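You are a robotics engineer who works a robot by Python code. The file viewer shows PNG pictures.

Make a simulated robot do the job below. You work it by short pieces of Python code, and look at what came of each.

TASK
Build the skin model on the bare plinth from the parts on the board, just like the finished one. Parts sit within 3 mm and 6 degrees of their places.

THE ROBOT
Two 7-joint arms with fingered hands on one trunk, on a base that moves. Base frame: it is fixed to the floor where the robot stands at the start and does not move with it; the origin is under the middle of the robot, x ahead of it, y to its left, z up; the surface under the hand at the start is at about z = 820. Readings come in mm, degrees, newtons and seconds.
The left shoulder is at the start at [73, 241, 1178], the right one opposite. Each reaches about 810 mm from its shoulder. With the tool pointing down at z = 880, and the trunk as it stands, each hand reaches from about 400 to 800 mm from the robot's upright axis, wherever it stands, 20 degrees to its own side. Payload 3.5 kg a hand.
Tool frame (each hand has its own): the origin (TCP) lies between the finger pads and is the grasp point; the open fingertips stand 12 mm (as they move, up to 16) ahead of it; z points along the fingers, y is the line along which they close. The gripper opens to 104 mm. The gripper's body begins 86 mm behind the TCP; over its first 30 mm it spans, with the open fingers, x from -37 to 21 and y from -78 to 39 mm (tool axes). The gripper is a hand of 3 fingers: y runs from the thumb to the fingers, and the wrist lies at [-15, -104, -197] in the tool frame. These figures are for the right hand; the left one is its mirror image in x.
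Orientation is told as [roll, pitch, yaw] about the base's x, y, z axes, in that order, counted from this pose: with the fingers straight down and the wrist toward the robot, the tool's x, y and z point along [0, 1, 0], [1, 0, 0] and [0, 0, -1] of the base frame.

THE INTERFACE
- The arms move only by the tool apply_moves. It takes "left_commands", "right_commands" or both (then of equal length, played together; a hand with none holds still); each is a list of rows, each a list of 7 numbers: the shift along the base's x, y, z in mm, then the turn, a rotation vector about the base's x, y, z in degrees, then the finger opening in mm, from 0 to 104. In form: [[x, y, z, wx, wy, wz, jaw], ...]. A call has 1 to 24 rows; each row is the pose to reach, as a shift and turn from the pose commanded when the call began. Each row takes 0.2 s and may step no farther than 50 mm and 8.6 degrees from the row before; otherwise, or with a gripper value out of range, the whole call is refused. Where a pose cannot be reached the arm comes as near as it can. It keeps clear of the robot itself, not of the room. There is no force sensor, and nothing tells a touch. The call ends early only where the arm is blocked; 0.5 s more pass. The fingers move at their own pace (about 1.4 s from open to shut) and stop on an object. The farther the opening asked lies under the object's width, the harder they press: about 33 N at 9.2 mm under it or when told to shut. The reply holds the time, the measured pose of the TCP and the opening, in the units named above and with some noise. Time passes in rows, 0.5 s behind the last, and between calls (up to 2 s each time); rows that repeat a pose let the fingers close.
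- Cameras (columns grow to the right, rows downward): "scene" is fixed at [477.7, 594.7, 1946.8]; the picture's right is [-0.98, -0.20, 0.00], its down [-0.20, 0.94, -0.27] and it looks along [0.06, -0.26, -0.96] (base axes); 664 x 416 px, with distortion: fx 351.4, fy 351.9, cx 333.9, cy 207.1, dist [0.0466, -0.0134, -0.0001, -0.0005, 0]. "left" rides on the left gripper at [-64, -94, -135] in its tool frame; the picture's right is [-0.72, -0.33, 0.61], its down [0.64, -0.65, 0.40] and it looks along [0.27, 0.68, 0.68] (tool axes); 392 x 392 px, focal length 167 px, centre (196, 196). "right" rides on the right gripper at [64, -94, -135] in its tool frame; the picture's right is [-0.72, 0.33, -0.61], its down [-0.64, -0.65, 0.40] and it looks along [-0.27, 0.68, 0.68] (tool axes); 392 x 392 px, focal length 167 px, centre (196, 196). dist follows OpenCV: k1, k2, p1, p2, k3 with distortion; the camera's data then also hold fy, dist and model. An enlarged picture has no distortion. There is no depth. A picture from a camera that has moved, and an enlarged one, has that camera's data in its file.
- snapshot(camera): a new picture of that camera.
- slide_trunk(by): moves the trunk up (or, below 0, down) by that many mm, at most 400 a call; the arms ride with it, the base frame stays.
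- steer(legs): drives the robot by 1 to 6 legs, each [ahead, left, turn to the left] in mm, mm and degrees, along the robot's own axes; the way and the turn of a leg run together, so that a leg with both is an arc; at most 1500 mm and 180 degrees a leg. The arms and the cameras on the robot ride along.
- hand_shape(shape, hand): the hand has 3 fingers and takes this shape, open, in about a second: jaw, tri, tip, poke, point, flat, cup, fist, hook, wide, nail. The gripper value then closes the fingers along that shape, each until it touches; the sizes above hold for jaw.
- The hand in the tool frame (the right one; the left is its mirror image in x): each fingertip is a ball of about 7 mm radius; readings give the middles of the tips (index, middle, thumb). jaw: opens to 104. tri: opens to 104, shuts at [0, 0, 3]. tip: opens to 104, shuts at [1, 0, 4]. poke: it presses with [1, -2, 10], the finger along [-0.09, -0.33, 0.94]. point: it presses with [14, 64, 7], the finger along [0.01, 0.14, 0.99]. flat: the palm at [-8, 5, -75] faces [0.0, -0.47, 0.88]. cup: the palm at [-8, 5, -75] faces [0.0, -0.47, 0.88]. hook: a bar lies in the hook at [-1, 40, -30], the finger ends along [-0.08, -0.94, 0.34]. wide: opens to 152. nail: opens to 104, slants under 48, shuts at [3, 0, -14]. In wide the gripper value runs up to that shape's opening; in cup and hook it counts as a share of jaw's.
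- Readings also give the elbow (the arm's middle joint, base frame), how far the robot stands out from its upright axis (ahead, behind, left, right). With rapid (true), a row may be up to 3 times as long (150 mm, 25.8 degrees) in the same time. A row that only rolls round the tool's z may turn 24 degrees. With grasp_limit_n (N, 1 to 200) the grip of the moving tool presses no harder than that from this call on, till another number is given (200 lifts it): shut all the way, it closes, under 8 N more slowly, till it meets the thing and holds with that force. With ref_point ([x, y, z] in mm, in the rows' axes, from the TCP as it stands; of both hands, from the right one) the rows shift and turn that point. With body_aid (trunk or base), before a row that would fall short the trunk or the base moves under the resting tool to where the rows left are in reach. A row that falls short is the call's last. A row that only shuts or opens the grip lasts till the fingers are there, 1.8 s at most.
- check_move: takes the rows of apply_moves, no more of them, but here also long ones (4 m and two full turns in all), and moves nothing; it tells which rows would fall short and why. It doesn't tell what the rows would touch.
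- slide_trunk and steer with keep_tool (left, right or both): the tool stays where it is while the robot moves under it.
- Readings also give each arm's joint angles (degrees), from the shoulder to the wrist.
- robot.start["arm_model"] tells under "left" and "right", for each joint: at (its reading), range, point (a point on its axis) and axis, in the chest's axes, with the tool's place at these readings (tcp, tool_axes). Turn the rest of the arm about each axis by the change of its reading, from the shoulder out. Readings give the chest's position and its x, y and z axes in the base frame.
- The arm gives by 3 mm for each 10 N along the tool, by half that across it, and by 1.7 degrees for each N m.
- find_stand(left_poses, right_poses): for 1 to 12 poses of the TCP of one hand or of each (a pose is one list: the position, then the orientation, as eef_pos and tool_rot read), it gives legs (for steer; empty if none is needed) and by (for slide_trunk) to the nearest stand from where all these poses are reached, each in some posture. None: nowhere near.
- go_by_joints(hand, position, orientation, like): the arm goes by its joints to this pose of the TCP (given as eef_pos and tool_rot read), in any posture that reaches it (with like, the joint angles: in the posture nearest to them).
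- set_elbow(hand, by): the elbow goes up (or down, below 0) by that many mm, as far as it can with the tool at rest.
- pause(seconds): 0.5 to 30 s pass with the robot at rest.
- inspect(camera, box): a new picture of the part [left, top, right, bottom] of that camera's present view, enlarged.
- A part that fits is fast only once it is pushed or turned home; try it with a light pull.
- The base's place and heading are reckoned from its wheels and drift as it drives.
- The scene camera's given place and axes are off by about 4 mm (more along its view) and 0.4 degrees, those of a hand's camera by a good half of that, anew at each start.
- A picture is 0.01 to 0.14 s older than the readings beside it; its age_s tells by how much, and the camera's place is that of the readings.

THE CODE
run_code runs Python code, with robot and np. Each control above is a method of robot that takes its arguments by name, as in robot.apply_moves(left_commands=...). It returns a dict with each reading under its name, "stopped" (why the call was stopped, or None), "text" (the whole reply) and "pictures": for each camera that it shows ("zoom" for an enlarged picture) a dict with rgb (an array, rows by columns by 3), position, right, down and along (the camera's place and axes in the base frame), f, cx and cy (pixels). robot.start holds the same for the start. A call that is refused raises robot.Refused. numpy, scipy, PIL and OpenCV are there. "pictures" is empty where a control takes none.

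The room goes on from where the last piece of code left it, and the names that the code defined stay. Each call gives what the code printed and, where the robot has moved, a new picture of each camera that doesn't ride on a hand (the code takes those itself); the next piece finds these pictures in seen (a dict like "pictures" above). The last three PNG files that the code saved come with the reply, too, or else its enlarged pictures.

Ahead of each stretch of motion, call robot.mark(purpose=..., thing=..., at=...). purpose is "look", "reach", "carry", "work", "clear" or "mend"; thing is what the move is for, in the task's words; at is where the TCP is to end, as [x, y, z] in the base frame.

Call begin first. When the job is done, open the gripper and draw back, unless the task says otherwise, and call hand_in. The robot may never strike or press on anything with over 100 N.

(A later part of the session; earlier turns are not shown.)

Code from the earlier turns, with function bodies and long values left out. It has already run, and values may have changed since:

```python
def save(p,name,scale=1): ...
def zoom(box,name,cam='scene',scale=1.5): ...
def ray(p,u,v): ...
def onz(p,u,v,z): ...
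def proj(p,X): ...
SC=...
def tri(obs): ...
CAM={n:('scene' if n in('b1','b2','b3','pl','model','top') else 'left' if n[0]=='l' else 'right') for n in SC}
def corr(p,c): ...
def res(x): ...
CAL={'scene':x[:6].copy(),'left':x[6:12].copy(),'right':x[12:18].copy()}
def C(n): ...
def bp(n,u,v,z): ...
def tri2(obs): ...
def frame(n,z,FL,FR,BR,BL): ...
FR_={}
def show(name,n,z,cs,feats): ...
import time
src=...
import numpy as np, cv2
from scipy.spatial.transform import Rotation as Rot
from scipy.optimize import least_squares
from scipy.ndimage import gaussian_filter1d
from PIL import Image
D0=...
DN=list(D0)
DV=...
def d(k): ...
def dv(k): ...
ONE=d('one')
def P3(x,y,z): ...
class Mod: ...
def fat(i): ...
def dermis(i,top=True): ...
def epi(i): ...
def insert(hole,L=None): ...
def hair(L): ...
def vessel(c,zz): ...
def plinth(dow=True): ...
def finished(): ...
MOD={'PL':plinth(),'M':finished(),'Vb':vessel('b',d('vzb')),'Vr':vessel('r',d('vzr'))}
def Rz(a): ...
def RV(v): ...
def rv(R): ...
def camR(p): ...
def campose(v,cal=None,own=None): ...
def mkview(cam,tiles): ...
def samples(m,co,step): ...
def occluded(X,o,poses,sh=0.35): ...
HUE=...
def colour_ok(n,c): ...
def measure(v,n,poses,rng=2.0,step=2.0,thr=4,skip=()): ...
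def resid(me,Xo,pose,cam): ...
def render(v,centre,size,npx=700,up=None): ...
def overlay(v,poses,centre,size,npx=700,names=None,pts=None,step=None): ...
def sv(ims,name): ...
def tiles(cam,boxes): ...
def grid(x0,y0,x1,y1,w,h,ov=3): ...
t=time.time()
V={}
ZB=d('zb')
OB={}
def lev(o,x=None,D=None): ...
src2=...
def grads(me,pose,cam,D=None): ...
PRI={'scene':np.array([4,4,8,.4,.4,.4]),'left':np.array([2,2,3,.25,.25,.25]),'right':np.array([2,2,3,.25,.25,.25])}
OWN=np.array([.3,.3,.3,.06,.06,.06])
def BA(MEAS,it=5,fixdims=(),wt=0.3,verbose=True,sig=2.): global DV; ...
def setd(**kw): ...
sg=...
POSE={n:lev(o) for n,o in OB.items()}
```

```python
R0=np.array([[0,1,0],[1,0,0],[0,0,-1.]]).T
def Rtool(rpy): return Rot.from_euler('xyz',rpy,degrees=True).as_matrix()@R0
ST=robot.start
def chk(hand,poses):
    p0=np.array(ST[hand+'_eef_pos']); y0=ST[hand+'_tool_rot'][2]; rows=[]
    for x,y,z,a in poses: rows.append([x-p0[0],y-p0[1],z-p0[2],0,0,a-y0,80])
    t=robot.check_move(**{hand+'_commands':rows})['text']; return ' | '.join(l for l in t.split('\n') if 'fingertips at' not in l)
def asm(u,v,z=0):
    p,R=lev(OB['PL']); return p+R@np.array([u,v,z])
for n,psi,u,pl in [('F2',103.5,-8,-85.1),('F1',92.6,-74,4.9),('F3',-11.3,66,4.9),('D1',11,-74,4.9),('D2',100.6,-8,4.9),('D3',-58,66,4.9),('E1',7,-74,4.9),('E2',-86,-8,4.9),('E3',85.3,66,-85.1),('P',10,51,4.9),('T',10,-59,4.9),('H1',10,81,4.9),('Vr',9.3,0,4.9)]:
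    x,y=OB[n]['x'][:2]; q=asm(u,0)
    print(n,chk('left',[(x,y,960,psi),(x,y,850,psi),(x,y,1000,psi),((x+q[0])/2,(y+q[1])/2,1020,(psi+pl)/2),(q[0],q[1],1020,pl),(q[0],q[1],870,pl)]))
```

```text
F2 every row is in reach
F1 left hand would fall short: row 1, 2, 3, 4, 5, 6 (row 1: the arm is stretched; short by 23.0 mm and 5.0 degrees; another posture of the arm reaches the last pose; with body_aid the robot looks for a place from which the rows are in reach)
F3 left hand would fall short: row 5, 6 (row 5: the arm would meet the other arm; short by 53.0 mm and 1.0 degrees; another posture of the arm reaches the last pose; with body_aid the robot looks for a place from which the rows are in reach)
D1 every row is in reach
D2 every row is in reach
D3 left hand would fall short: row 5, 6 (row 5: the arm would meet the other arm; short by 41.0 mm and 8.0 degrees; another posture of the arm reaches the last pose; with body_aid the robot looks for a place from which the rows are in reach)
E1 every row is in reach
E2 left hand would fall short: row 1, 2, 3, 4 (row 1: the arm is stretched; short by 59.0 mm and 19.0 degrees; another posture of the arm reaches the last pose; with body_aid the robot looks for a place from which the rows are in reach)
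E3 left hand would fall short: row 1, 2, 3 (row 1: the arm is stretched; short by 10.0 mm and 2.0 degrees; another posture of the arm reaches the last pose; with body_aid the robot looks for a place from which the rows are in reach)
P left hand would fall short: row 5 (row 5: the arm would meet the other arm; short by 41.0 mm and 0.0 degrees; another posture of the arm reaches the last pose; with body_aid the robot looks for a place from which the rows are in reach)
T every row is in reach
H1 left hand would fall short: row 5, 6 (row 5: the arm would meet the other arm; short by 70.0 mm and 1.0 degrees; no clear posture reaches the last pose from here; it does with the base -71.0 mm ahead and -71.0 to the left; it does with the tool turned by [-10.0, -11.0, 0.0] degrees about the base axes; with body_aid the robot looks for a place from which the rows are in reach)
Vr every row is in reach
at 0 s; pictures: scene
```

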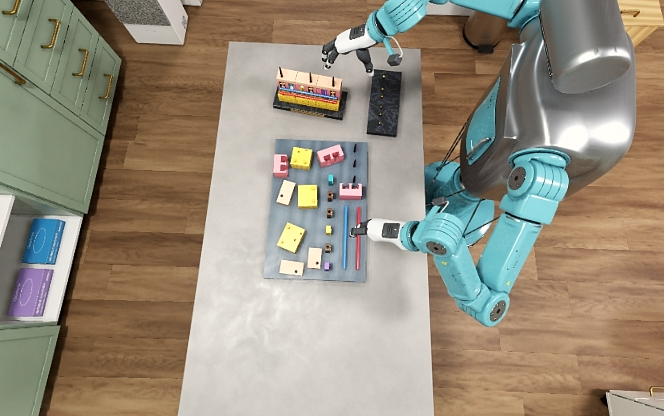

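```python
AM=robot.start['arm_model']
def fk(hand,q,st=None):
    st=st or ST; m=AM[hand]; R=np.eye(3);t=np.zeros(3); P=[]
    for i in range(7):
        a=np.array(m['axis'][i]);a/=np.linalg.norm(a);p=np.array(m['point'][i]); P.append(R@p+t); Ri=RV(a*(q[i]-m['at'][i])); t=R@(p-Ri@p)+t; R=R@Ri
    Cc=np.array(st['chest axes']).T; c=np.array(st['chest position'])
    return c+Cc@(R@np.array(m['tcp'])+t), Cc@R@np.array(m['tool_axes']).T, np.array(P)@Cc.T+c
def ik(hand,p,psi,q0=None,st=None):
    m=AM[hand]; lo,hi=np.array(m['range']).T; q0=np.array(m['at']) if q0 is None else q0; Rt=Rtool([0,0,psi]); mid=(lo+hi)/2;hw=(hi-lo)/2
    def f(q):
        a,R,P=fk(hand,q,st); return np.r_[a-p,5*rv(R@Rt.T),3*((q-mid)/hw)**4]
    s=least_squares(f,np.clip(q0,lo+1,hi-1),bounds=(lo,hi)); return s.x,np.linalg.norm(s.fun[:6]),np.minimum(s.x-lo,hi-s.x).min(),fk(hand,s.x,st)[2][3]
np.set_printoptions(precision=0,suppress=True,linewidth=170)
for n,psi,u,pl in [('F2',103.5,-8,-85.1),('F1',92.6,-74,4.9),('F3',-11.3,66,4.9),('D1',11,-74,4.9),('D2',100.6,-8,4.9),('D3',-58,66,4.9),('E1',7,-74,4.9),('E2',-86,-8,4.9),('E3',85.3,66,-85.1),('E3',-94.7,66,94.9),('T',10,-59,4.9),('H1',10,81,4.9)]:
    x,y=OB[n]['x'][:2]; q=asm(u,0)
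    for h in ('left','right'):
        a=ik(h,np.array([x,y,860]),psi); b=ik(h,np.array([q[0],q[1],900]),pl)
        print(n,h[0],'pick',a[0],round(a[1]),round(a[2]),a[3],' place',b[0],round(b[1]),round(b[2]),b[3])
np.set_printoptions(precision=2,suppress=True,linewidth=170)
```

```text
F2 l pick [  70.  -10.   11.   35.  -52. -104.   99.] 0 11 [ 348.  193. 1058.]  place [ 78.  10. -81.  92.  75. -59.  -7.] 0 33 [ 358.  266. 1078.]
F2 r pick [ 85. -23. -90.  24. 113. -49. -68.] 125 0 [ 332.  -97. 1114.]  place [  96.   12. -102.   99.   81. -115.  172.] 5 0 [ 373. -276. 1156.]
F1 l pick [ 85. -12. -70.  12.  31. -94. 117.] 32 10 [ 356.  150. 1118.]  place [  33.  -12.  -50.  111.  -21. -113.   45.] 0 2 [211. 154. 922.]
F1 r pick [ 85. -20. -75.  11. 103. -56. -72.] 87 3 [ 340. -109. 1119.]  place [  96.   23. -105.  126.   42.  -86.  104.] 0 18 [ 360. -335. 1159.]
F3 l pick [ 64.  50. -51.  62.  71. -53.  -8.] 0 60 [ 259.  456. 1073.]  place [ 88. -21. -96.  75.  45. -93. 102.] 0 2 [ 339.  104. 1124.]
F3 r pick [ 80. -23. -90.  48.  31. -58.  94.] 235 0 [ 326.  -97. 1093.]  place [ 80.  55. -88. 135.  37. -79.  79.] 0 9 [ 258. -473. 1117.]
D1 l pick [ 79.  15. -70.  43.  42. -58.  45.] 0 38 [ 358.  292. 1088.]  place [  33.  -12.  -50.  111.  -21. -113.   45.] 0 2 [211. 154. 922.]
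D1 r pick [ 84. -23. -90.  23.  49. -43.  51.] 101 0 [ 331.  -97. 1110.]  place [  96.   23. -105.  126.   42.  -86.  104.] 0 18 [ 360. -335. 1159.]
D2 l pick [  38.  -23.    5.   91.  -67. -115.   76.] 1 0 [234. 124. 948.]  place [  97.   -8. -104.   96.   52.  -91.  113.] 0 15 [ 367.  169. 1161.]
D2 r pick [ 83. -23. -90.  33. 106. -54. -55.] 24 0 [ 330.  -97. 1106.]  place [  90.   39. -100.  132.   38.  -85.   94.] 0 12 [ 323. -408. 1136.]
D3 l pick [ 68.  35. -65.  83.  77. -57. -20.] 0 58 [ 305.  394. 1056.]  place [ 88. -21. -96.  75.  45. -93. 102.] 0 2 [ 339.  104. 1124.]
D3 r pick [ 83. -23. -90.  42.  44. -97. 123.] 63 0 [ 330.  -97. 1106.]  place [ 80.  55. -88. 135.  37. -79.  79.] 0 9 [ 258. -473. 1117.]
E1 l pick [ 53.  69. -54.  88.  58. -49.  29.] 0 56 [ 176.  514. 1099.]  place [  33.  -12.  -50.  111.  -21. -113.   45.] 0 2 [211. 154. 922.]
E1 r pick [ 76. -23. -90.  56.  28. -54.  84.] 227 0 [ 320.  -97. 1077.]  place [  96.   23. -105.  126.   42.  -86.  104.] 0 18 [ 360. -335. 1159.]
E2 l pick [  83.   38.  -55.   11.   96.  -90. -116.] 75 9 [ 319.  409. 1124.]  place [  97.   -8. -104.   96.   52.  -91.  113.] 0 15 [ 367.  169. 1161.]
E2 r pick [ 85. -23. -90.  52.  59. -77. 158.] 382 0 [ 332.  -97. 1113.]  place [  90.   39. -100.  132.   38.  -85.   94.] 0 12 [ 323. -408. 1136.]
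E3 l pick [ 85.  -0. -70.  12.  31. -84. 101.] 20 10 [ 368.  211. 1116.]  place [ 82.  -4. -85.  76.  78. -55.  -8.] 0 19 [ 361.  192. 1097.]
E3 r pick [ 85. -23. -90.  21. 108. -39. -53.] 148 0 [ 332.  -97. 1114.]  place [ 114.   18. -124.  108.   90.  -95.  171.] 0 1 [ 361. -312. 1240.]
E3 l pick [  85.   17.  -62.   11.  100.  -83. -106.] 66 9 [ 364.  306. 1122.]  place [  87.  -23.  -89.   58.   73. -115.  172.] 93 0 [ 334.   96. 1125.]
E3 r pick [ 87. -23. -90.  37.  61. -87. 152.] 253 0 [ 335.  -97. 1126.]  place [ 70.  54. -67. 105. 102. -69. -52.] 0 39 [ 252. -469. 1091.]
T l pick [ 76.  45. -83. 105.  36. -74.  76.] 0 39 [ 288.  435. 1090.]  place [ 101.   -0. -107.  107.   53.  -89.  118.] 0 23 [ 375.  212. 1180.]
T r pick [ 81. -23. -90.  46.  38. -65.  70.] 23 0 [ 327.  -97. 1095.]  place [  95.   27. -104.  128.   41.  -86.  102.] 0 16 [ 354. -352. 1154.]
H1 l pick [  86.   28. -100.  111.   37.  -85.  101.] 0 30 [ 346.  355. 1114.]  place [ 82. -23. -90.  72.  36. -96.  97.] 4 0 [ 328.   96. 1100.]
H1 r pick [ 81.   1. -93.  88.  36. -79.  82.] 0 24 [ 361. -220. 1085.]  place [ 78.  59. -86. 135.  37. -77.  76.] 0 9 [ 244. -483. 1115.]
at 0 s; pictures: none, as the robot has not moved
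```

```python
zoom([380,10,664,300],'rob',scale=2); SC['rob']=2; CAM['rob']='scene'
p=zoom([180,20,480,416],'tab',scale=2); SC['tab']=2; CAM['tab']='scene'
S=corr(robot.start['pictures']['scene'],CAL['scene'])
def und(u,v):
    s=robot.start['pictures']['scene']; x=cv2.undistortPoints(np.array([[[u,v]]],float),np.array([[s['f'],0,s['cx']],[0,s['fy'],s['cy']],[0,0,1]]),s['dist'])[0,0]; return x[0]*s['f']+s['cx'],x[1]*s['f']+s['cy']
for q in [(229,42),(421,48),(426,200),(434,415),(178,415)]: print(onz(S,*und(*q),822))
def P6(n,psi,z=855): return [*OB[n]['x'][:2].round(),z,0,0,psi]
def A6(u,z,psi): return [*asm(u,0)[:2].round(),z,0,0,psi]
print(robot.find_stand(left_poses=[P6('E2',-86)])['text'])
print(robot.find_stand(left_poses=[P6('F1',92.6)])['text'])
print(robot.find_stand(left_poses=[P6('E3',85.3)])['text'])
print(robot.find_stand(left_poses=[P6('E2',-86),P6('F1',92.6),P6('E3',85.3),P6('D2',100.6),P6('F2',103.5),A6(81,1000,5),A6(-89,1000,5),A6(66,870,5),A6(-74,870,5),A6(66,940,-85)])['text'])
```

```text
rob 1.45 times; it has an f, cx and cy of its own 508.9 182.3 281.1 (415, 664, 3)
tab 1.06 times; it has an f, cx and cy of its own 373.6 335.9 196.2 (415, 664, 3)
[1036.   -252.05  822.  ]
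[ 334.93 -375.77  822.  ]
[236.93 204.03 822.  ]
[136.11 822.3  822.  ]
[833.51 959.73 822.  ]
legs: [[0.0, 300.0, 0.0], [0.0, 0.0, -15.0]]
by: -100.0
legs: [[75.0, 0.0, 0.0], [0.0, 0.0, -15.0]]
by: -100.0
legs: [[0.0, 0.0, -15.0]]
by: -200.0
legs: [[0.0, 225.0, 0.0], [0.0, 0.0, -60.0]]
by: 0.0
at 0 s; pictures: scene, rob.png, tab.png
```

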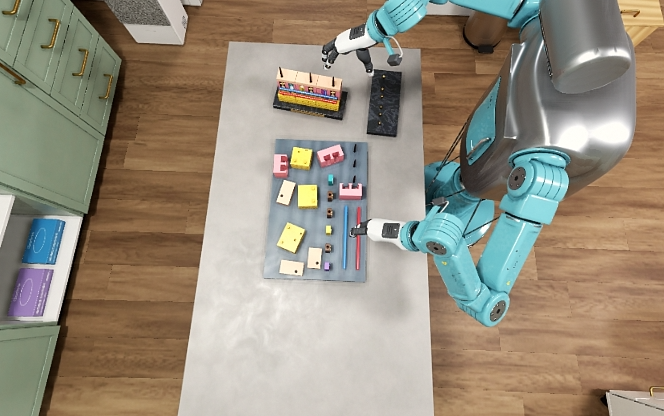

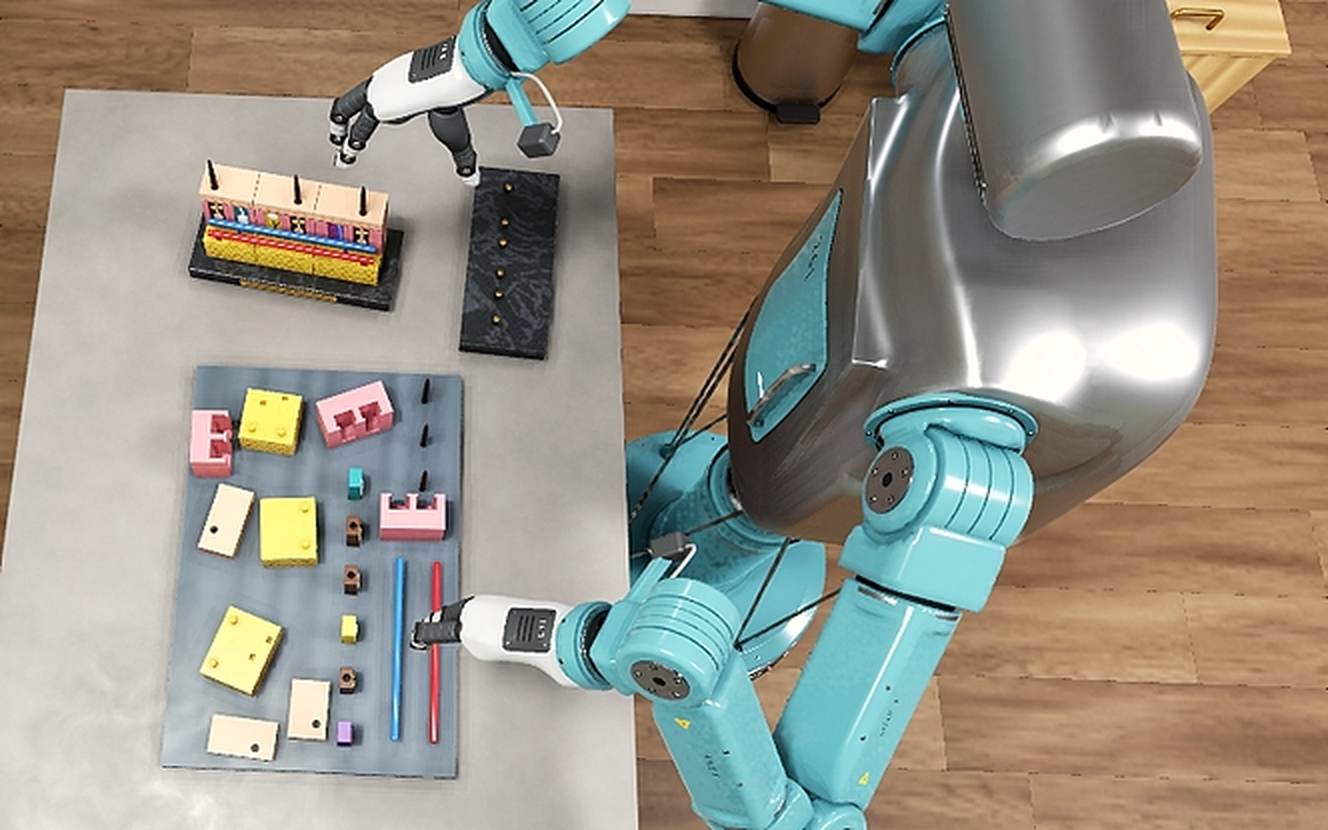

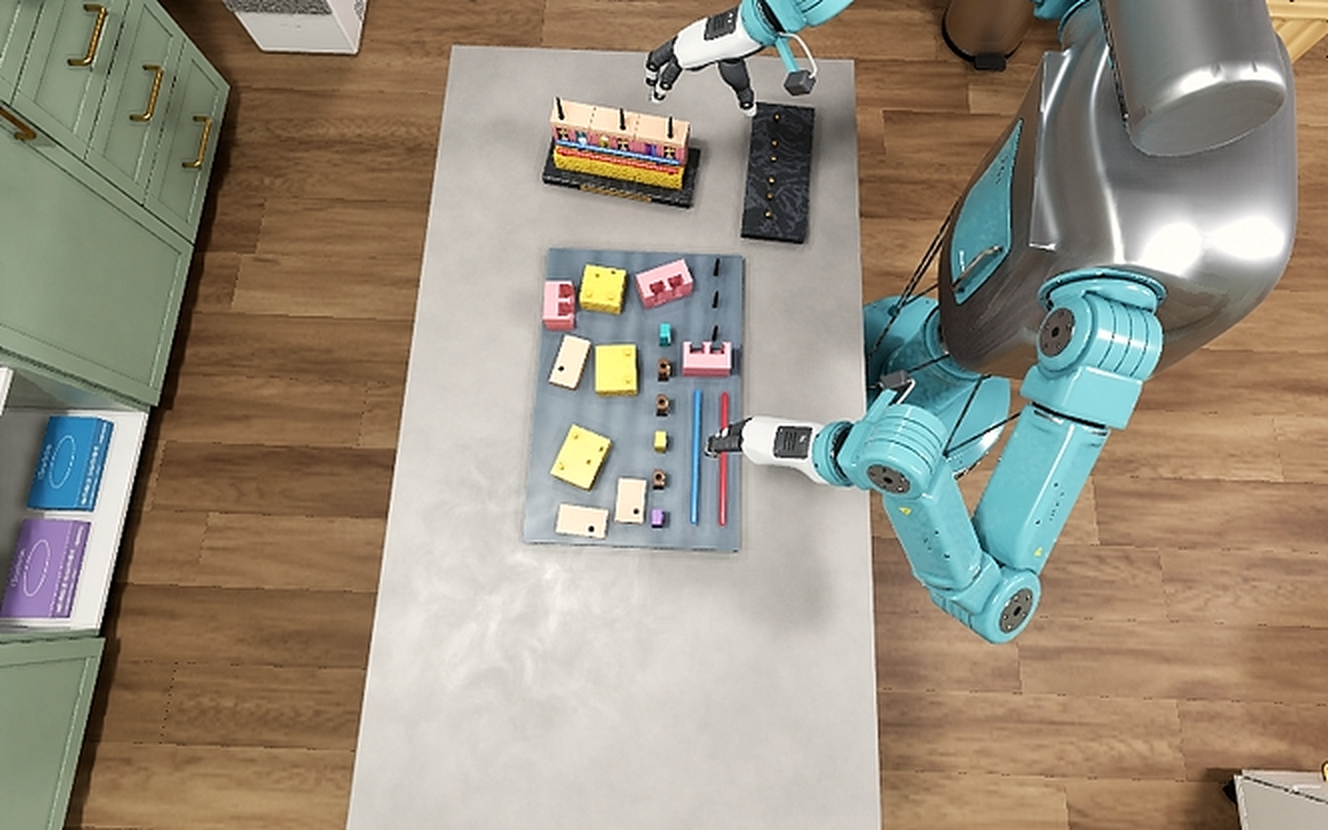

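```python
def stand(x,y,h):
    R=Rz(h); st=dict(ST); st['chest position']=R@(np.array(ST['chest position'])-[-4.3,-.6,0])+[x-4.3,y-.6,0]; st['chest axes']=(R@np.array(ST['chest axes']).T).T; return st
def fkj(hand,q,st):
    m=AM[hand]; R=np.eye(3);t=np.zeros(3); P=[];Ax=[]
    for i in range(7):
        a=np.array(m['axis'][i]);a/=np.linalg.norm(a);p=np.array(m['point'][i]); P.append(R@p+t);Ax.append(R@a); Ri=cv2.Rodrigues(a*np.radians(q[i]-m['at'][i]))[0]; t=R@(p-Ri@p)+t; R=R@Ri
    Cc=np.array(st['chest axes']).T; c=np.array(st['chest position']); return c+Cc@(R@np.array(m['tcp'])+t), Cc@R@np.array(m['tool_axes']).T, np.array(P)@Cc.T+c,np.array(Ax)@Cc.T
def ik2(hand,p,psi,st,q0=None,n=80):
    m=AM[hand]; lo,hi=np.array(m['range']).T; q=np.array([75,30,-75,80,50,-70,50.]) if q0 is None else q0.copy(); Rt=Rtool([0,0,psi]) if np.isscalar(psi) else psi
    for _ in range(n):
        a,R,P,Ax=fkj(hand,q,st); e=np.r_[p-a,300*cv2.Rodrigues(Rt@R.T)[0].ravel()]; J=np.radians(np.r_[np.cross(Ax,a-P).T,300*Ax.T])
        Ji=J.T@np.linalg.inv(J@J.T+.05*np.eye(6)); g=np.exp(-(q-lo)/15)-np.exp(-(hi-q)/15); dq=Ji@e+(np.eye(7)-Ji@J)@g*12
        q=np.clip(q+dq*min(1,12/np.abs(dq).max()),lo,hi)
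    return q,np.linalg.norm(e),np.minimum(q-lo,hi-q).min(),P[3]
TK=[(n,np.r_[OB[n]['x'][:2],z],psi) for n,psi,z in [('F2',103.5,880),('F1',92.6,880),('F3',-11,880),('D1',11,880),('D2',100.6,880),('D3',-58,880),('E2',-86,860),('E3',85.3,860),('E1',7,860),('P',10,880),('Vr',10,860)]]
TK+=[('a%d,%d,%d'%(u,z,psi),np.r_[asm(u,0)[:2],z],psi) for u,z,psi in [(-89,1020,5),(81,1020,5),(-74,870,5),(66,870,5),(66,940,-85),(-8,870,-85)]]
print([t[0] for t in TK])
for h in (0,-15,-30,-45,-60):
    for y in (-100,0,100,200):
        st=stand(-y*0.169,y,h); o=[ik2('left',p,psi,st,n=50) for _,p,psi in TK]
        print(h,y,[int(a[2]) if a[1]<2 else -int(a[1]) for a in o])
```

```text
['F2', 'F1', 'F3', 'D1', 'D2', 'D3', 'E2', 'E3', 'E1', 'P', 'Vr', 'a-89,1020,5', 'a81,1020,5', 'a-74,870,5', 'a66,870,5', 'a66,940,-85', 'a-8,870,-85']
0 -100 [15, 17, 42, 52, 13, 57, -123, -6, 70, 62, 27, 10, 16, 16, 19, 39, 36]
0 0 [12, -32, 61, 39, 6, 59, -81, -22, 55, 46, 17, 28, -15, 22, 1, 19, 33]
0 100 [-17, -76, 63, -7, 5, 44, -51, -50, 47, 36, 14, 11, -239, 9, -234, -65, 12]
0 200 [-59, -171, 57, -50, 9, 25, -34, -88, 47, 34, 19, -87, -445, -141, -458, -291, -139]
-15 -100 [13, 15, 50, 56, 5, 42, -101, 22, 47, 38, 24, -26, 26, 3, 20, 26, 21]
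-15 0 [14, 13, 64, 49, -9, 42, -57, 19, 46, 38, 10, 14, 16, 19, 18, 41, 35]
-15 100 [13, -19, 56, 47, -32, 49, -19, 19, 36, 26, 3, 26, -40, 21, -10, 21, 35]
-15 200 [-2, -73, 54, 31, -10, 52, 27, -36, 32, 21, 5, 11, -275, 8, -267, -99, 13]
-30 -100 [13, 11, 35, 53, 9, 34, -166, 24, 34, 28, 10, -124, 13, -73, 14, 11, 7]
-30 0 [8, 13, 40, 53, -12, 30, -51, 17, 29, 21, 9, 0, 24, 7, 20, 28, 20]
-30 100 [11, 12, 45, 44, -73, 34, -3, 16, 30, 23, -13, 21, 18, 19, 20, 45, 38]
-30 200 [12, -19, 42, 41, -72, 44, 34, 14, 23, 14, -36, 24, -76, 21, -77, 24, 39]
-45 -100 [29, 18, 24, 34, 11, 20, -117, 42, 15, 13, -73, -247, -8, -188, 0, -12, -13]
-45 0 [19, 7, 29, 44, -18, 25, -59, 26, 15, 7, 2, -96, 20, -39, 16, 13, 7]
-45 100 [5, 10, 26, 46, -74, 24, -8, 15, 17, 8, 0, 6, 22, 13, 20, 33, 23]
-45 200 [6, 11, 32, 41, -113, 31, 21, 13, 21, 13, -86, 21, 19, 19, 20, 50, 44]
-60 -100 [23, 28, -2, 22, 8, 15, -189, 31, 1, -27, -255, -187, -101, -316, -87, -96, -47]
-60 0 [22, 20, 15, 25, 3, 15, -173, 35, 0, -29, -128, -195, 5, -140, 7, 1, -10]
-60 100 [12, 9, 15, 35, -62, 21, -37, 32, 0, -71, 2, -50, 17, 0, 16, 18, 10]
-60 200 [6, 8, 17, 46, -110, 23, 22, 17, 9, 2, -55, 13, 19, 14, 19, 40, 28]
at 0 s; pictures: none, as the robot has not moved
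```

```python
src3=r'''
from scipy.interpolate import PchipInterpolator
LOG=[]
def upd(r):
    global ST
    if 'left_eef_pos' in r: ST=r; LOG.append({k:v for k,v in r.items() if k not in('pictures','text')})
    if r.get('stopped'): print('STOPPED',r['stopped'])
    return r
def tool(h='left',st=None):
    st=st or ST; return np.array(st[h+'_eef_pos'],float),Rtool(st[h+'_tool_rot'])
def say(h='left'):
    print('t',ST['time_s'],h,ST[h+'_eef_pos'],ST[h+'_tool_rot'],'jaw',ST[h+'_grip_width'],ST[h+'_fingertips'],'q',ST[h+'_joint angles'],'base',ST['robot x, y, heading'],'chest',ST['chest position'])
JAW={'left':104.,'right':104.}
def rows_for(h,way,v=42,w=8.0,n=None,jaw_by=0.7,acc=1.0):
    "way: list of (pos, yaw or R, jaw or None); smooth rows from the measured pose"
    p0,Rm=tool(h); y0=ST[h+'_tool_rot'][2]; K=[np.r_[0,0,0,0,0,0.]]; J=[JAW[h]]
    for p,a,j in way:
        if np.isscalar(a): t=rv(Rtool([0,0,y0])@Rm.T); r=np.array([0,0,a-y0]); 
        if np.isscalar(a) and abs(a-y0)>150: rot=r
        else: rot=rv((Rtool([0,0,a]) if np.isscalar(a) else a)@Rm.T)
        K.append(np.r_[np.array(p,float)-p0,rot]); J.append(J[-1] if j is None else j)
    K=np.array(K); dd=np.diff(K,axis=0); L=np.maximum(np.maximum(np.linalg.norm(dd[:,:3],axis=1)/v,np.linalg.norm(dd[:,3:],axis=1)/w),1e-3)**.7; s=np.r_[0,np.cumsum(L)]
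    f=PchipInterpolator(s,K) if len(K)>2 else (lambda t: K[0]+np.outer(t/s[-1],K[1]-K[0]))
    ss=np.linspace(0,s[-1],600); Q=f(ss); dq=np.diff(Q,axis=0); c=np.r_[0,np.cumsum(np.maximum(np.maximum(np.linalg.norm(dq[:,:3],axis=1)/v,np.linalg.norm(dq[:,3:],axis=1)/w),1e-9))]
    N=n or max(1,int(np.ceil(c[-1]+(1.6*acc if c[-1]>1.2 else 0))))
    sp=np.minimum(1,np.minimum((np.arange(N)+1)/(1+acc*1.0),(N-np.arange(N))/(1+acc*1.6))); u=np.cumsum(sp)/sp.sum()*c[-1]
    t=np.interp(u,c,ss); Q=f(t); jj=np.interp(np.minimum(t/jaw_by,s[-1]) if len(K)==2 else t,s,J)
    return [[round(float(x),3) for x in np.r_[q,j]] for q,j in zip(Q,jj)]
def play(h,rows,check=True,**kw):
    if check:
        t=robot.check_move(**{h+'_commands':rows[:24]})['text']
        if 'every row is in reach' not in t: raise RuntimeError(t)
    r=upd(robot.apply_moves(**{h+'_commands':rows},**kw)); JAW[h]=rows[-1][6]
    for l in r['text'].split('\n'):
        if 'short' in l or 'block' in l: print(l)
    return r
def go(way,h='left',grip=None,**kw):
    rows=rows_for(h,way,**kw); r=play(h,rows,**({} if grip is None else dict(grasp_limit_n=grip))); say(h); return r
def mark(purpose,thing,at): robot.mark(purpose=purpose,thing=thing,at=[round(float(a),1) for a in at])
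def look(cam,boxes3=None,k=None,size=65,full=True):
    "view with sharp tiles around the given 3D point sets"
    r=robot.snapshot(camera=cam); p=r['pictures'][cam]; v=mkview(cam,[p]); o,Rc=campose(v); bs=[]; W,H=(664,416) if cam=='scene' else (392,392); w,h=(110,69) if cam=='scene' else (size,size)
    m=np.zeros((H,W),np.uint8)
    for X in boxes3 or []:
        c=(np.array(X)-o)@Rc
        if (c[:,2]<10).any(): continue
        x=c[:,:2]/c[:,2:]
        if cam=='scene': r2=(x**2).sum(1)[:,None]; x=x*(1+.0466*r2-.0134*r2**2)
        u=np.clip(x*p['f']+[p['cx'],p['cy']],-2000,2000); cv2.fillConvexPoly(m,cv2.convexHull(u.astype(np.int32)),1)
    m=cv2.dilate(m,np.ones((7,7),np.uint8))
    if m.any():
        ys,xs=np.where(m)
        for b in grid(xs.min(),ys.min(),xs.max()+1,ys.max()+1,w,h):
            dx=max(0,-b[0])-max(0,b[2]-W); dy=max(0,-b[1])-max(0,b[3]-H); b=[b[0]+dx,b[1]+dy,b[2]+dx,b[3]+dy]
            if m[b[1]:b[3],b[0]:b[2]].any(): bs.append(b)
    v['tiles']=tiles(cam,bs)+([p] if cam!='scene' else []); v['st']={a:b for a,b in ST.items() if a not in('pictures','text')}; v['full']=p['rgb']
    if k: V[k]=v
    return v
def hull(n,pose=None,pad=2):
    p,R=pose or POSE[n]; B=np.array([[a@DV,b@DV] for a,b in MOD[n].box]); lo=B[:,0].min(0)-pad; hi=B[:,1].max(0)+pad
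    if n[0]=='V': lo[2]-=28
    if n=='PL': hi[2]+=10
    if n[0]=='H': hi[2]+=10
    return np.array([[x,y,z] for x in(lo[0],hi[0]) for y in(lo[1],hi[1]) for z in(lo[2],hi[2])])@R.T+p
'''
open('vis3.py','w').write(src3); exec(src3)
mark('reach','middle fat block',[492,275,1062])
r=upd(robot.steer(legs=[[0,0,-17]])); print(r['text'])
```

```text
time_s: 1.2
left_eef_pos: [498.4, 271.8, 1062.5]
left_tool_rot: [0.2, 0.2, -17.2]
left_grip_width: 103.6
left_shape: jaw
left_fingertips: [[-7.2, 57.7, 3.2], [11.6, 59.7, 4.3], [-0.2, -59.7, 2.2]]
left_joint angles: [19.2, 62.2, 27.7, 130.6, 69.9, -104.9, 25.2]
left_elbow: [268.3, 456.4, 1053.0]
right_eef_pos: [530.8, -154.7, 1153.8]
right_tool_rot: [0.1, 0.0, -17.2]
right_grip_width: 103.6
right_shape: jaw
right_fingertips: [[5.7, 58.1, 3.2], [-10.7, 57.8, 3.4], [0.1, -59.0, 2.0]]
right_joint angles: [104.5, 5.4, -63.7, 82.4, 55.0, -105.3, 64.8]
right_elbow: [284.8, -344.3, 1221.0]
trunk travel left (down, up): [-275.0, 479.0]
robot x, y, heading: [-1.8, -2.6, -16.9]
stands out: [629.0, 240.0, 587.0, 313.0]
chest position: [50.9, -16.0, 1180.4]
chest axes: [[0.9447, -0.2923, -0.1484], [0.2957, 0.9553, 0.0006], [0.1416, -0.0445, 0.9889]]
at 1 s; pictures: scene
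```

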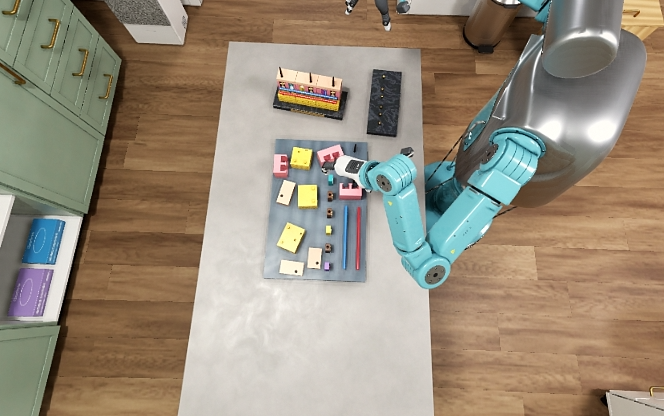

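```python
for k in ('l0','r0'): V[k]['sig']=np.array([2,2,2,.25,.25,.25])
OWN=np.array([.4,.4,.4,.1,.1,.1])
POSE={n:lev(o) for n,o in OB.items()}
look('left',[hull(n) for n in POSE],'l1',size=98); look('right',[hull(n) for n in POSE],'r1',size=98)
print(len(V['l1']['tiles']),len(V['r1']['tiles']))
def align(v,names,poses,rngs=(4,2.5,1.5,1),sig=(3,.5)):
    "fit the view's own offset to known poses"
    for rng in rngs:
        ms=[(n,measure(v,n,poses,rng=rng,step=3)) for n in names]; ms=[(n,m) for n,m in ms if m is not None]
        for _ in range(4):
            s=np.repeat(sig,3); H=np.diag(1/s**2); g=v['own']/s**2
            for n,me in ms:
                r,gw,gr,gc=grads(me,poses[n],campose(v)); w=.3/(1+(r/max(1,rng))**2); H+=gc.T@(gc*w[:,None]); g=g+gc.T@(w*r)
            v['own']=v['own']-np.linalg.solve(H,g)
    r=np.concatenate([grads(me,poses[n],campose(v))[0] for n,me in ms]); return v['own'],len(r),1.48*np.median(np.abs(r))
for k in ('l1','r1'): print(align(V[k],list(POSE),POSE))
sv([overlay(V['l1'],POSE,[620,150,860],380,900),overlay(V['r1'],POSE,[480,-70,860],400,900)],'o1')
mark('clear','right hand away from the plinth',[430,-400,930])
for w in [[((430,-400,930),55,60)],[((440,-420,950),50,60)]]:
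    print(robot.check_move(right_commands=rows_for('right',w))['text'])
x,y=OB['F2']['x'][:2]
print(robot.check_move(left_commands=rows_for('left',[((x,y,925),103.5,90)]))['text'])
```

```text
12 7
(array([-0.91,  2.64, -0.86, -0.21, -0.03, -0.26]), 2652, np.float64(0.903877579269349))
(array([-1.38,  0.22, -1.14,  0.14, -0.13,  0.11]), 1357, np.float64(0.8306998968750862))
every row is in reach
right fingertips at the last pose, as now bent (base frame): [[458.0, -349.0, 927.0], [472.0, -358.0, 926.0], [396.0, -449.0, 928.0]]
every row is in reach
right fingertips at the last pose, as now bent (base frame): [[472.0, -372.0, 947.0], [486.0, -382.0, 946.0], [402.0, -466.0, 948.0]]
every row is in reach
left fingertips at the last pose, as now bent (base frame): [[609.0, 341.0, 922.0], [592.0, 338.0, 921.0], [630.0, 226.0, 923.0]]
at 1 s; pictures: scene, o1.png
```

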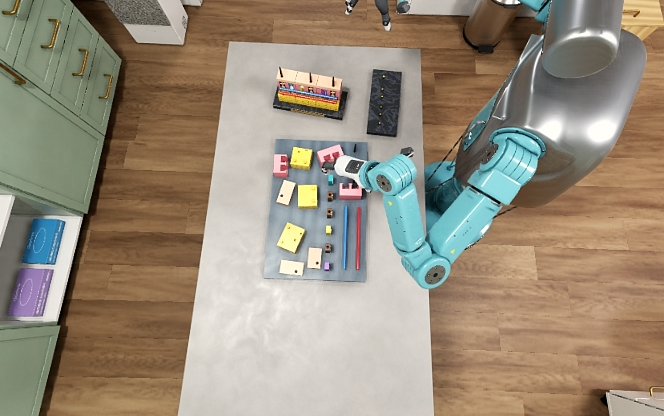

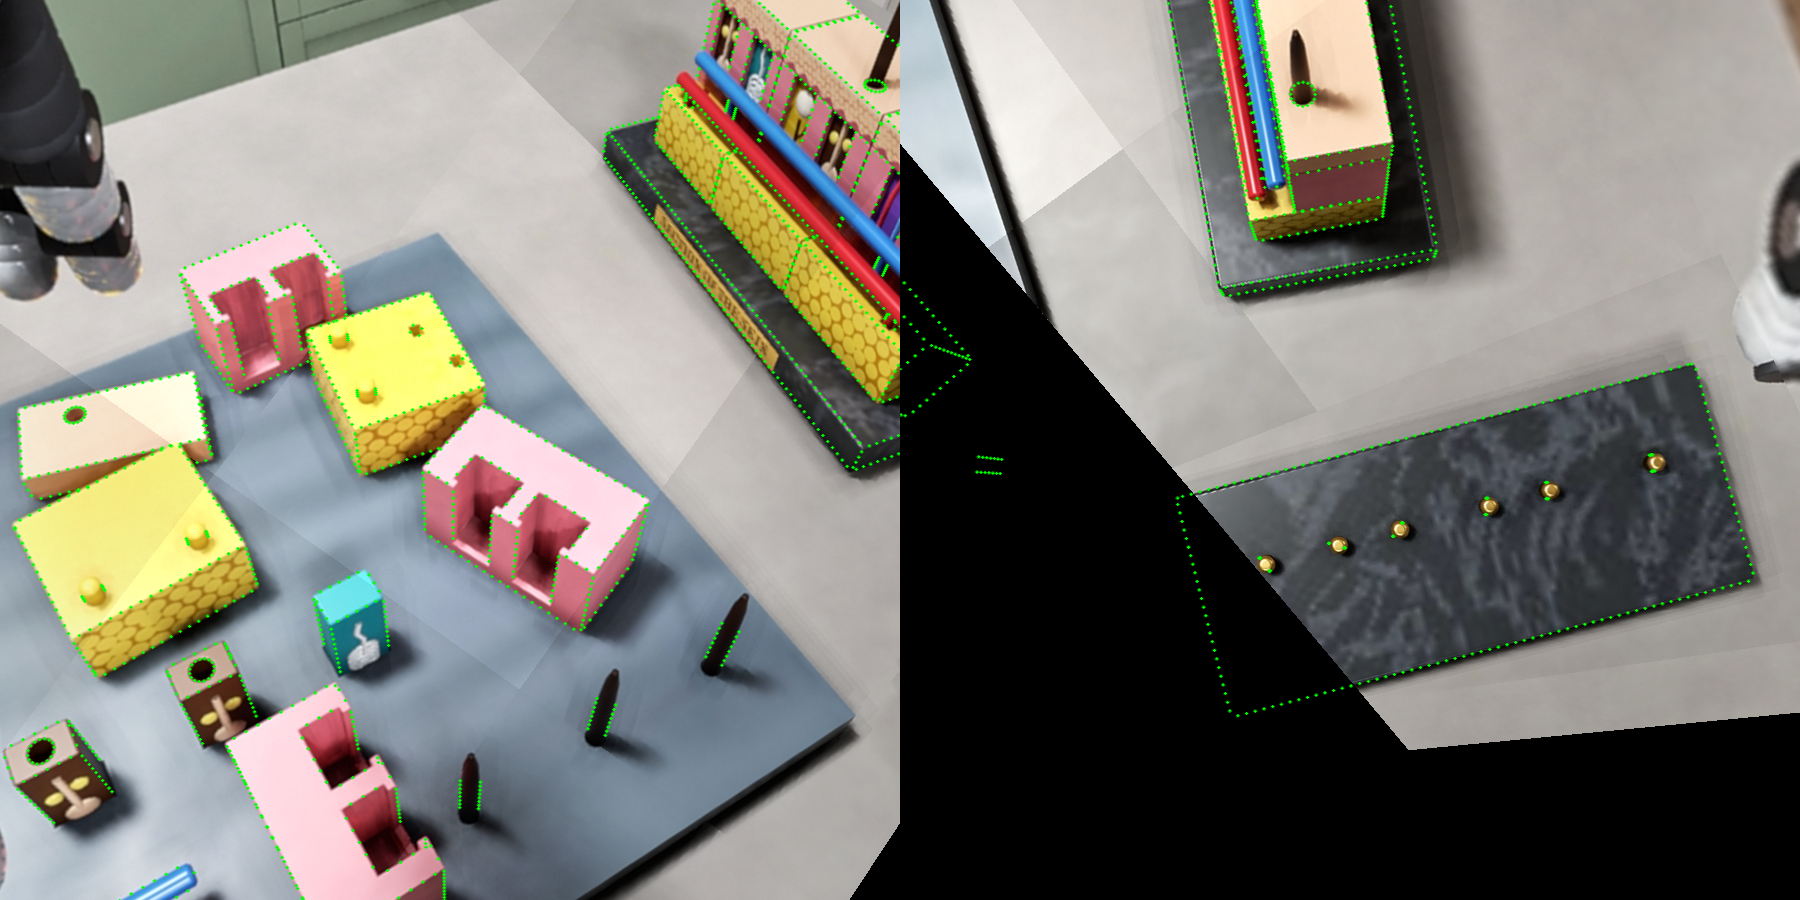

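```python
MOUNT={}
for c,k in (('left','l1'),('right','r1')):
    p,R=tool(c); MOUNT[c]=(R.T@(V[k]['p']-p),R.T@V[k]['R']); print(c,MOUNT[c][0])
def predict(c,p,psi,X):
    R=Rtool([0,0,psi]); q=(np.array(X)-(p+R@MOUNT[c][0]))@(R@MOUNT[c][1]); return (196+167.1*q[:,:2]/q[:,2:]).round()
print(predict('right',np.array([430,-400,930]),55,[asm(u,0,z) for u in(-105,105) for z in(0,100,160)]))
print(predict('right',np.array([450,-400,915]),60,[asm(u,0,z) for u in(-105,105) for z in(0,100,160)]))
x,y=OB['F2']['x'][:2]
rl=rows_for('left',[((x-25,y,990),78,94),((x,y,925),103.5,88)]); rr=rows_for('right',[((450,-400,915),60,None)],n=len(rl))
print(len(rl),robot.check_move(left_commands=rl,right_commands=rr)['text'])
```

```text
left [ -64.51  -95.09 -135.09]
right [  62.79  -94.84 -134.79]
[[144.  71.]
 [165.  23.]
 [183. -18.]
 [156. 145.]
 [187. 102.]
 [215.  63.]]
[[153.  69.]
 [176.  20.]
 [195. -22.]
 [157. 139.]
 [190.  92.]
 [222.  48.]]
17 every row is in reach
left fingertips at the last pose, as now bent (base frame): [[609.0, 341.0, 922.0], [592.0, 338.0, 921.0], [630.0, 226.0, 923.0]]
right fingertips at the last pose, as now bent (base frame): [[473.0, -347.0, 912.0], [488.0, -355.0, 911.0], [420.0, -451.0, 913.0]]
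at 1 s; pictures: scene
```

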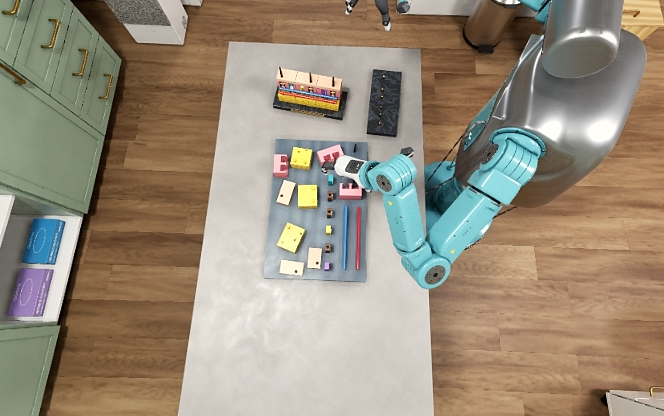

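```python
def predict(c,p,R,X):
    R=Rtool([0,0,R]) if np.isscalar(R) else R; q=(np.array(X)-(p+R@MOUNT[c][0]))@(R@MOUNT[c][1]); return (196+167.1*q[:,:2]/q[:,2:]).round()
RP=np.array([480,-370,905.]); RR=Rtool([0,-25,55])
print(predict('right',RP,RR,[asm(u,0,z) for u in(-105,105) for z in(0,100,160)]), RP+RR@MOUNT['right'][0])
rr=rows_for('right',[((490,-330,1040),Rtool([0,-15,30]),None),(RP,RR,None)],n=len(rl))
t=robot.check_move(left_commands=rl,right_commands=rr)['text']; print(t)
if 'every row is in reach' in t:
    mark('reach','middle fat block',[x,y,925])
    r=upd(robot.apply_moves(left_commands=rl,right_commands=rr)); JAW['left']=88; say('left'); say('right')
```

```text
[[ 95. 102.]
 [120.  60.]
 [138.  31.]
 [111. 164.]
 [151. 110.]
 [182.  69.]] [ 346.59 -451.06  987.08]
every row is in reach
left fingertips at the last pose, as now bent (base frame): [[609.0, 341.0, 922.0], [592.0, 338.0, 921.0], [630.0, 226.0, 923.0]]
right fingertips at the last pose, as now bent (base frame): [[505.0, -323.0, 927.0], [520.0, -331.0, 926.0], [449.0, -414.0, 878.0]]
t 5.1 left [616.3, 284.6, 926.4] [0.0, -0.3, 103.6] jaw 84.5 [[-6.3, 51.3, 4.2], [10.9, 50.7, 4.8], [-0.1, -50.6, 3.6]] q [99.5, 50.3, -102.0, 77.8, 72.9, -110.5, 146.3] base [-1.8, -2.6, -16.9] chest [51.1, -15.6, 1179.8]
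t 5.1 right [478.9, -370.7, 906.5] [0.2, -25.4, 54.9] jaw 103.6 [[5.7, 58.1, 3.2], [-10.7, 57.8, 3.4], [0.1, -59.0, 2.0]] q [57.5, 46.7, -47.6, 74.8, 118.0, -60.3, -70.0] base [-1.8, -2.6, -16.9] chest [51.1, -15.6, 1179.8]
at 5 s; pictures: scene
```

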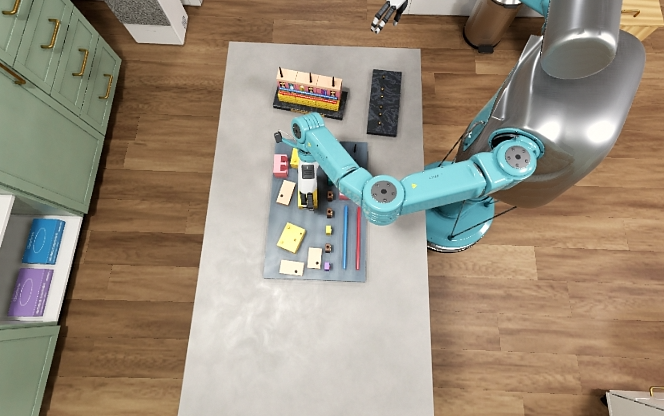

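```python
look('left',[hull(n) for n in POSE if n not in('M','PL')],'l2',size=98); look('right',[hull('PL'),hull('M')],'r2',size=65)
for c,k in (('left','l2'),('right','r2')):
    p,R=tool(c); print(c,R.T@(V[k]['p']-p),rv((R@MOUNT[c][1]).T@V[k]['R']),len(V[k]['tiles']))
for k in ('l2','r2'): print(align(V[k],list(POSE),POSE))
VP={k:{n:n for n in OB} for k in ['s0','l0','r0','l1','r1','l2','r2']}
MS={}
def remeasure(keys,rng=1.0):
    for k in keys:
        P={n:lev(OB[key]) for n,key in VP[k].items()}; Pa=dict(P); Pa.update(V[k].get('extra',{})); MS[k]=[]
        for n,key in VP[k].items():
            me=measure(V[k],n,Pa,rng=rng,step=2.5,skip=('hole',) if n=='M' else ())
            if me is not None and len(me['w'])>5: MS[k].append((k,n,key,me))
def allms(): return [m for k in MS for m in MS[k]]
for rng in(1.5,1.0,0.8):
    remeasure(VP,rng); sg=BA(allms(),fixdims=('c2',),verbose=rng<.9)
for k in VP: print(k,V[k]['own'])
print({k:round(float(a),2) for k,a in zip(DN,DV)},sg[1:3])
POSE={n:lev(o) for n,o in OB.items()}; print(OB['F2']['x'],OB['PL']['x'])
sv([overlay(V['l2'],POSE,[618,283,870],200,900),overlay(V['r2'],POSE,[432,-115,860],220,900)],'o1')
```

```text
left [ -63.06  -94.6  -133.5 ] [-0.11  0.1  -0.02] 10
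right [  64.89  -94.33 -134.35] [-0.17  0.06 -0.04] 10
(array([-4.27,  1.05, -0.36,  0.03,  0.24, -0.11]), 1119, np.float64(0.757451804801453))
(array([-3.34,  2.04,  2.79,  0.17,  0.31,  0.13]), 817, np.float64(1.4131617024051992))
n 17033 mad 0.6561727369835114
scene [-3.37 -1.92  8.9  -0.35  0.66  0.26] [0.75 0.74 2.12 0.03 0.03 0.05]
left [-2.2   2.88 -4.75  0.15  0.11 -0.11] [0.82 0.65 1.08 0.07 0.07 0.07]
right [-0.56  0.21  1.02 -0.08  0.16 -0.1 ] [1.17 0.74 1.02 0.08 0.08 0.07]
s0 [-0. -0.  0. -0.  0.  0.]
l0 [ 1.49 -1.66  1.12  0.12 -0.1   0.15]
r0 [ 1.88 -0.47  0.74  0.01  0.02 -0.07]
l1 [ 0.47  0.41  0.34 -0.13 -0.08 -0.12]
r1 [ 0.3  -0.34 -0.28  0.12 -0.07 -0.  ]
l2 [-0.62 -0.23 -0.47  0.13  0.11  0.08]
r2 [-0.39  0.37  0.27 -0.14  0.09 -0.  ]
{'one': 1.0, 'zb': 839.9, 'zp': 846.49, 'w1': 61.3, 'w2': 69.25, 'w3': 77.18, 'Df': 59.43, 'Hf': 33.37, 'Dd': 39.38, 'Hd': 47.32, 'He': 15.46, 'De': 39.61, 'pe': 13.85, 'py': 18.89, 'pr': 3.86, 'ph': 9.0, 'kx': 14.86, 'kw': 22.85, 'ky0': -17.2, 'ky1': -1.99, 'ww': 17.95, 'kz': 5.0, 'ex': 14.87, 'ey': -9.38, 'er': 4.47, 'iw': 21.17, 'id': 13.29, 'ih': 42.08, 'ir': 4.15, 'hh': 57.0, 'hr': 3.26, 'vr': 3.9, 'vl': 198.49, 'vzb': 19.91, 'vzr': 9.65, 'lr': 2.34, 'Lp': 246.6, 'Dp': 102.44, 'Hp': 17.82, 'dy': 11.96, 'dr': 3.63, 'dh': 9.0, 'c1': -74.33, 'c2': -8.0, 'c3': 66.09, 'hbx': 63.51, 'hby': -15.13, 'hrx': 87.37, 'hry': -23.99, 'sx': 6.76, 'sy': 5.48, 'fy': -0.42, 'ddy': 9.95, 'edy': 10.17, 'mzb': 18.77, 'mzr': 8.75, 'mh': 45.5, 'mvb': -0.7, 'mvr': -1.11} [1.26 1.26]
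[618.82 281.92 103.33] [ 431.56 -116.47  -85.27]
at 5 s; pictures: o1.png
```

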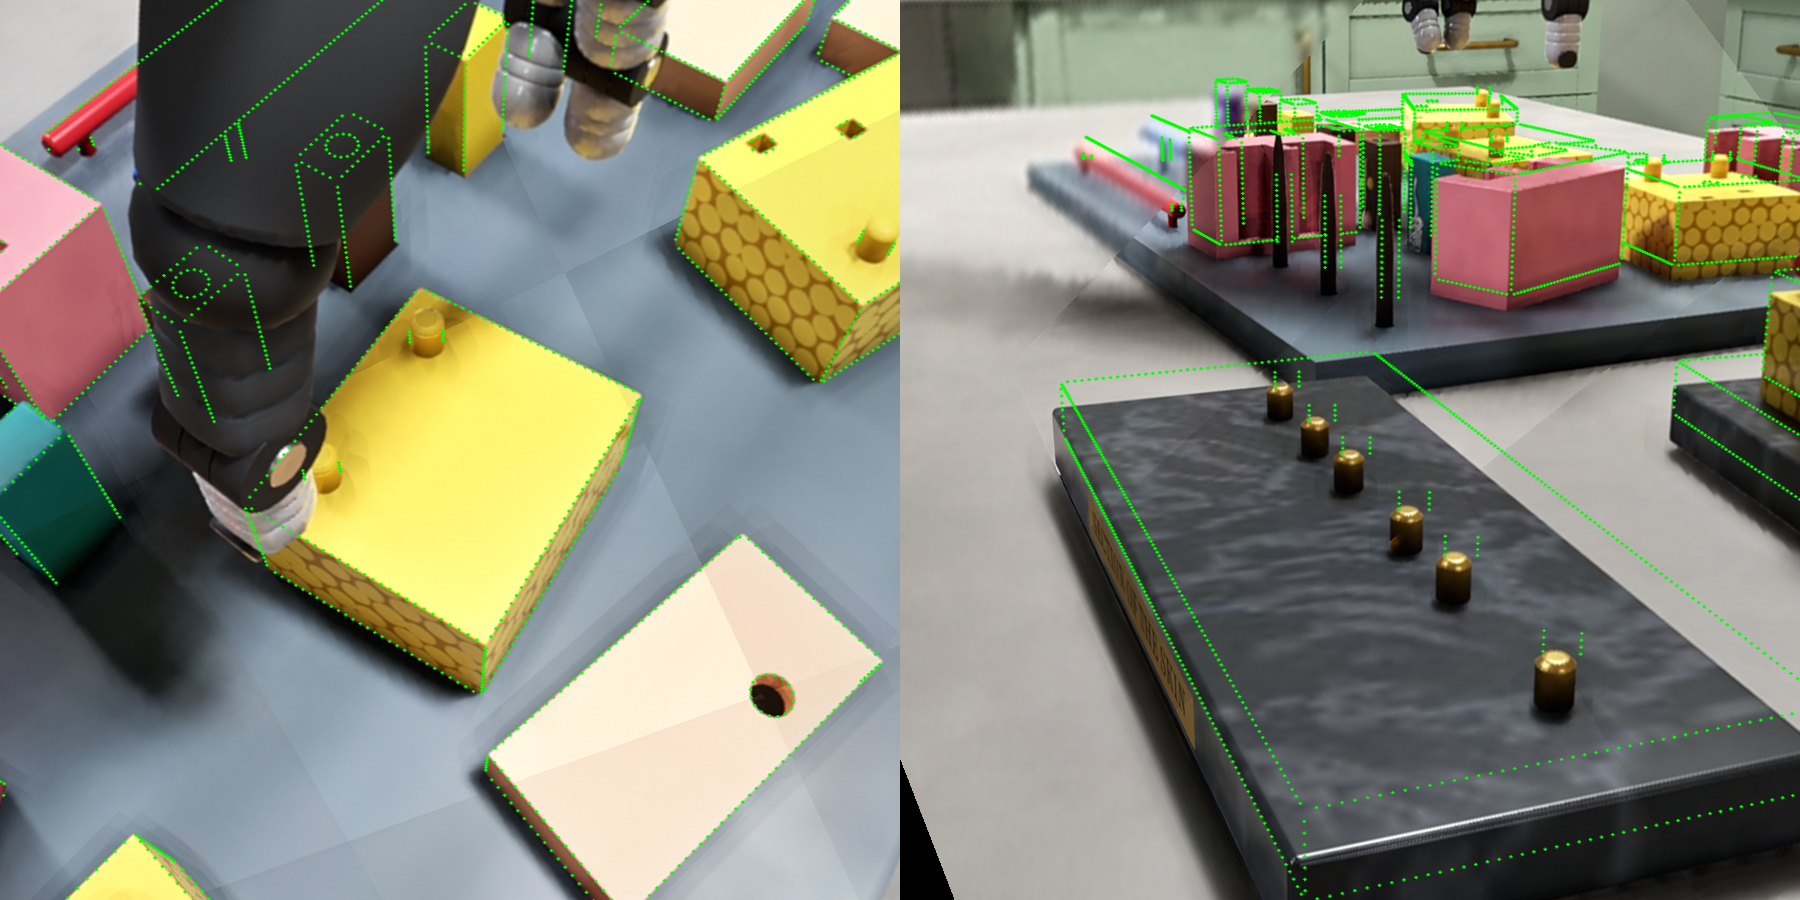

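```python
def pnp(v,pc,pairs,sig=(8,.6)):
    D_=[ray(pc,u,w)[1] for _,(u,w) in pairs]; o,Rc=campose(v); xs=np.array([(Rc.T@q)[:2]/(Rc.T@q)[2] for q in D_]); X=np.array([a for a,_ in pairs])
    def f(own):
        o,Rc=campose(v,own=own); c=(X-o)@Rc; return np.r_[((c[:,:2]/c[:,2:]-xs)*1000).ravel(),own/np.repeat(sig,3)]
    s=least_squares(f,v['own']); v['own']=s.x; return s.x,s.fun[:-6]
im,pc=render(V['r2'],np.array([432,-115,860.]),220,900)
us=[dv('c%d'%i)+sg*(dv('w%d'%i)/2-dv('pe')) for i in(1,2,3) for sg in(-1,1)]
pairs=[(asm(u,dv('dy'),0),(a-900,b)) for u,(a,b) in zip(us,[(1279,417),(1315,454),(1348,489),(1406,550),(1453,599),(1554,707)])]
pairs+=[(asm(123,-51,0),(1296-900,858)),(asm(-123,-51,0),(1054-900,410)),(asm(-123,51,0),(1367-900,377))]
print(pnp(V['r2'],pc,pairs))
look('right',[hull(n) for n in POSE]+[hull('F2',(POSE['F2'][0]+[0,0,70],POSE['F2'][1]),pad=30)],'r2b',size=65); V['r2']['tiles']=V['r2b']['tiles']; V.pop('r2b')
print(align(V['r2'],list(POSE),POSE,sig=(8,.6)), V['r2']['R']@V['r2']['own'][:3])
def tips(h,st=None):
    st=st or ST; p,R=tool(h,st); return np.array(st[h+'_fingertips'])@R.T+p
def ballov(v,X,size=70,npx=600):
    im,pc=render(v,X.mean(0),size,npx)
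    for x,u in zip(X,proj(pc,X)): cv2.circle(im,(int(u[0]*16),int(u[1]*16)),int(16*7*pc['f']/np.linalg.norm(x-pc['position'])),(0,255,0),1,cv2.LINE_AA,4)
    return im
T=tips('left')
sv([overlay(V['r2'],POSE,[432,-115,860],220,900),ballov(V['r2'],T,140,900)],'o1')
look('left',[np.r_[T+12,T-12]],'tmp'); V['tmp']['own']=np.zeros(6)
sv([ballov(V['tmp'],T[:2],50),ballov(V['tmp'],T[2:],50)],'o2')
```

```text
(array([ 4.19, -6.35,  0.43, -0.2 ,  0.36, -0.14]), array([ 0.2 ,  1.82, -0.44,  0.66,  0.18,  1.46,  0.24,  0.4 ,  0.18,  0.1 ,  1.02, -2.58, -0.88,  0.8 ,  0.83, -1.46, -1.27, -1.25]))
(array([ 4.55, -5.47,  5.78, -0.08, -0.1 ,  0.1 ]), 2309, np.float64(1.3348830312291)) [5.51 5.52 4.82]
at 5 s; pictures: o1.png, o2.png
```

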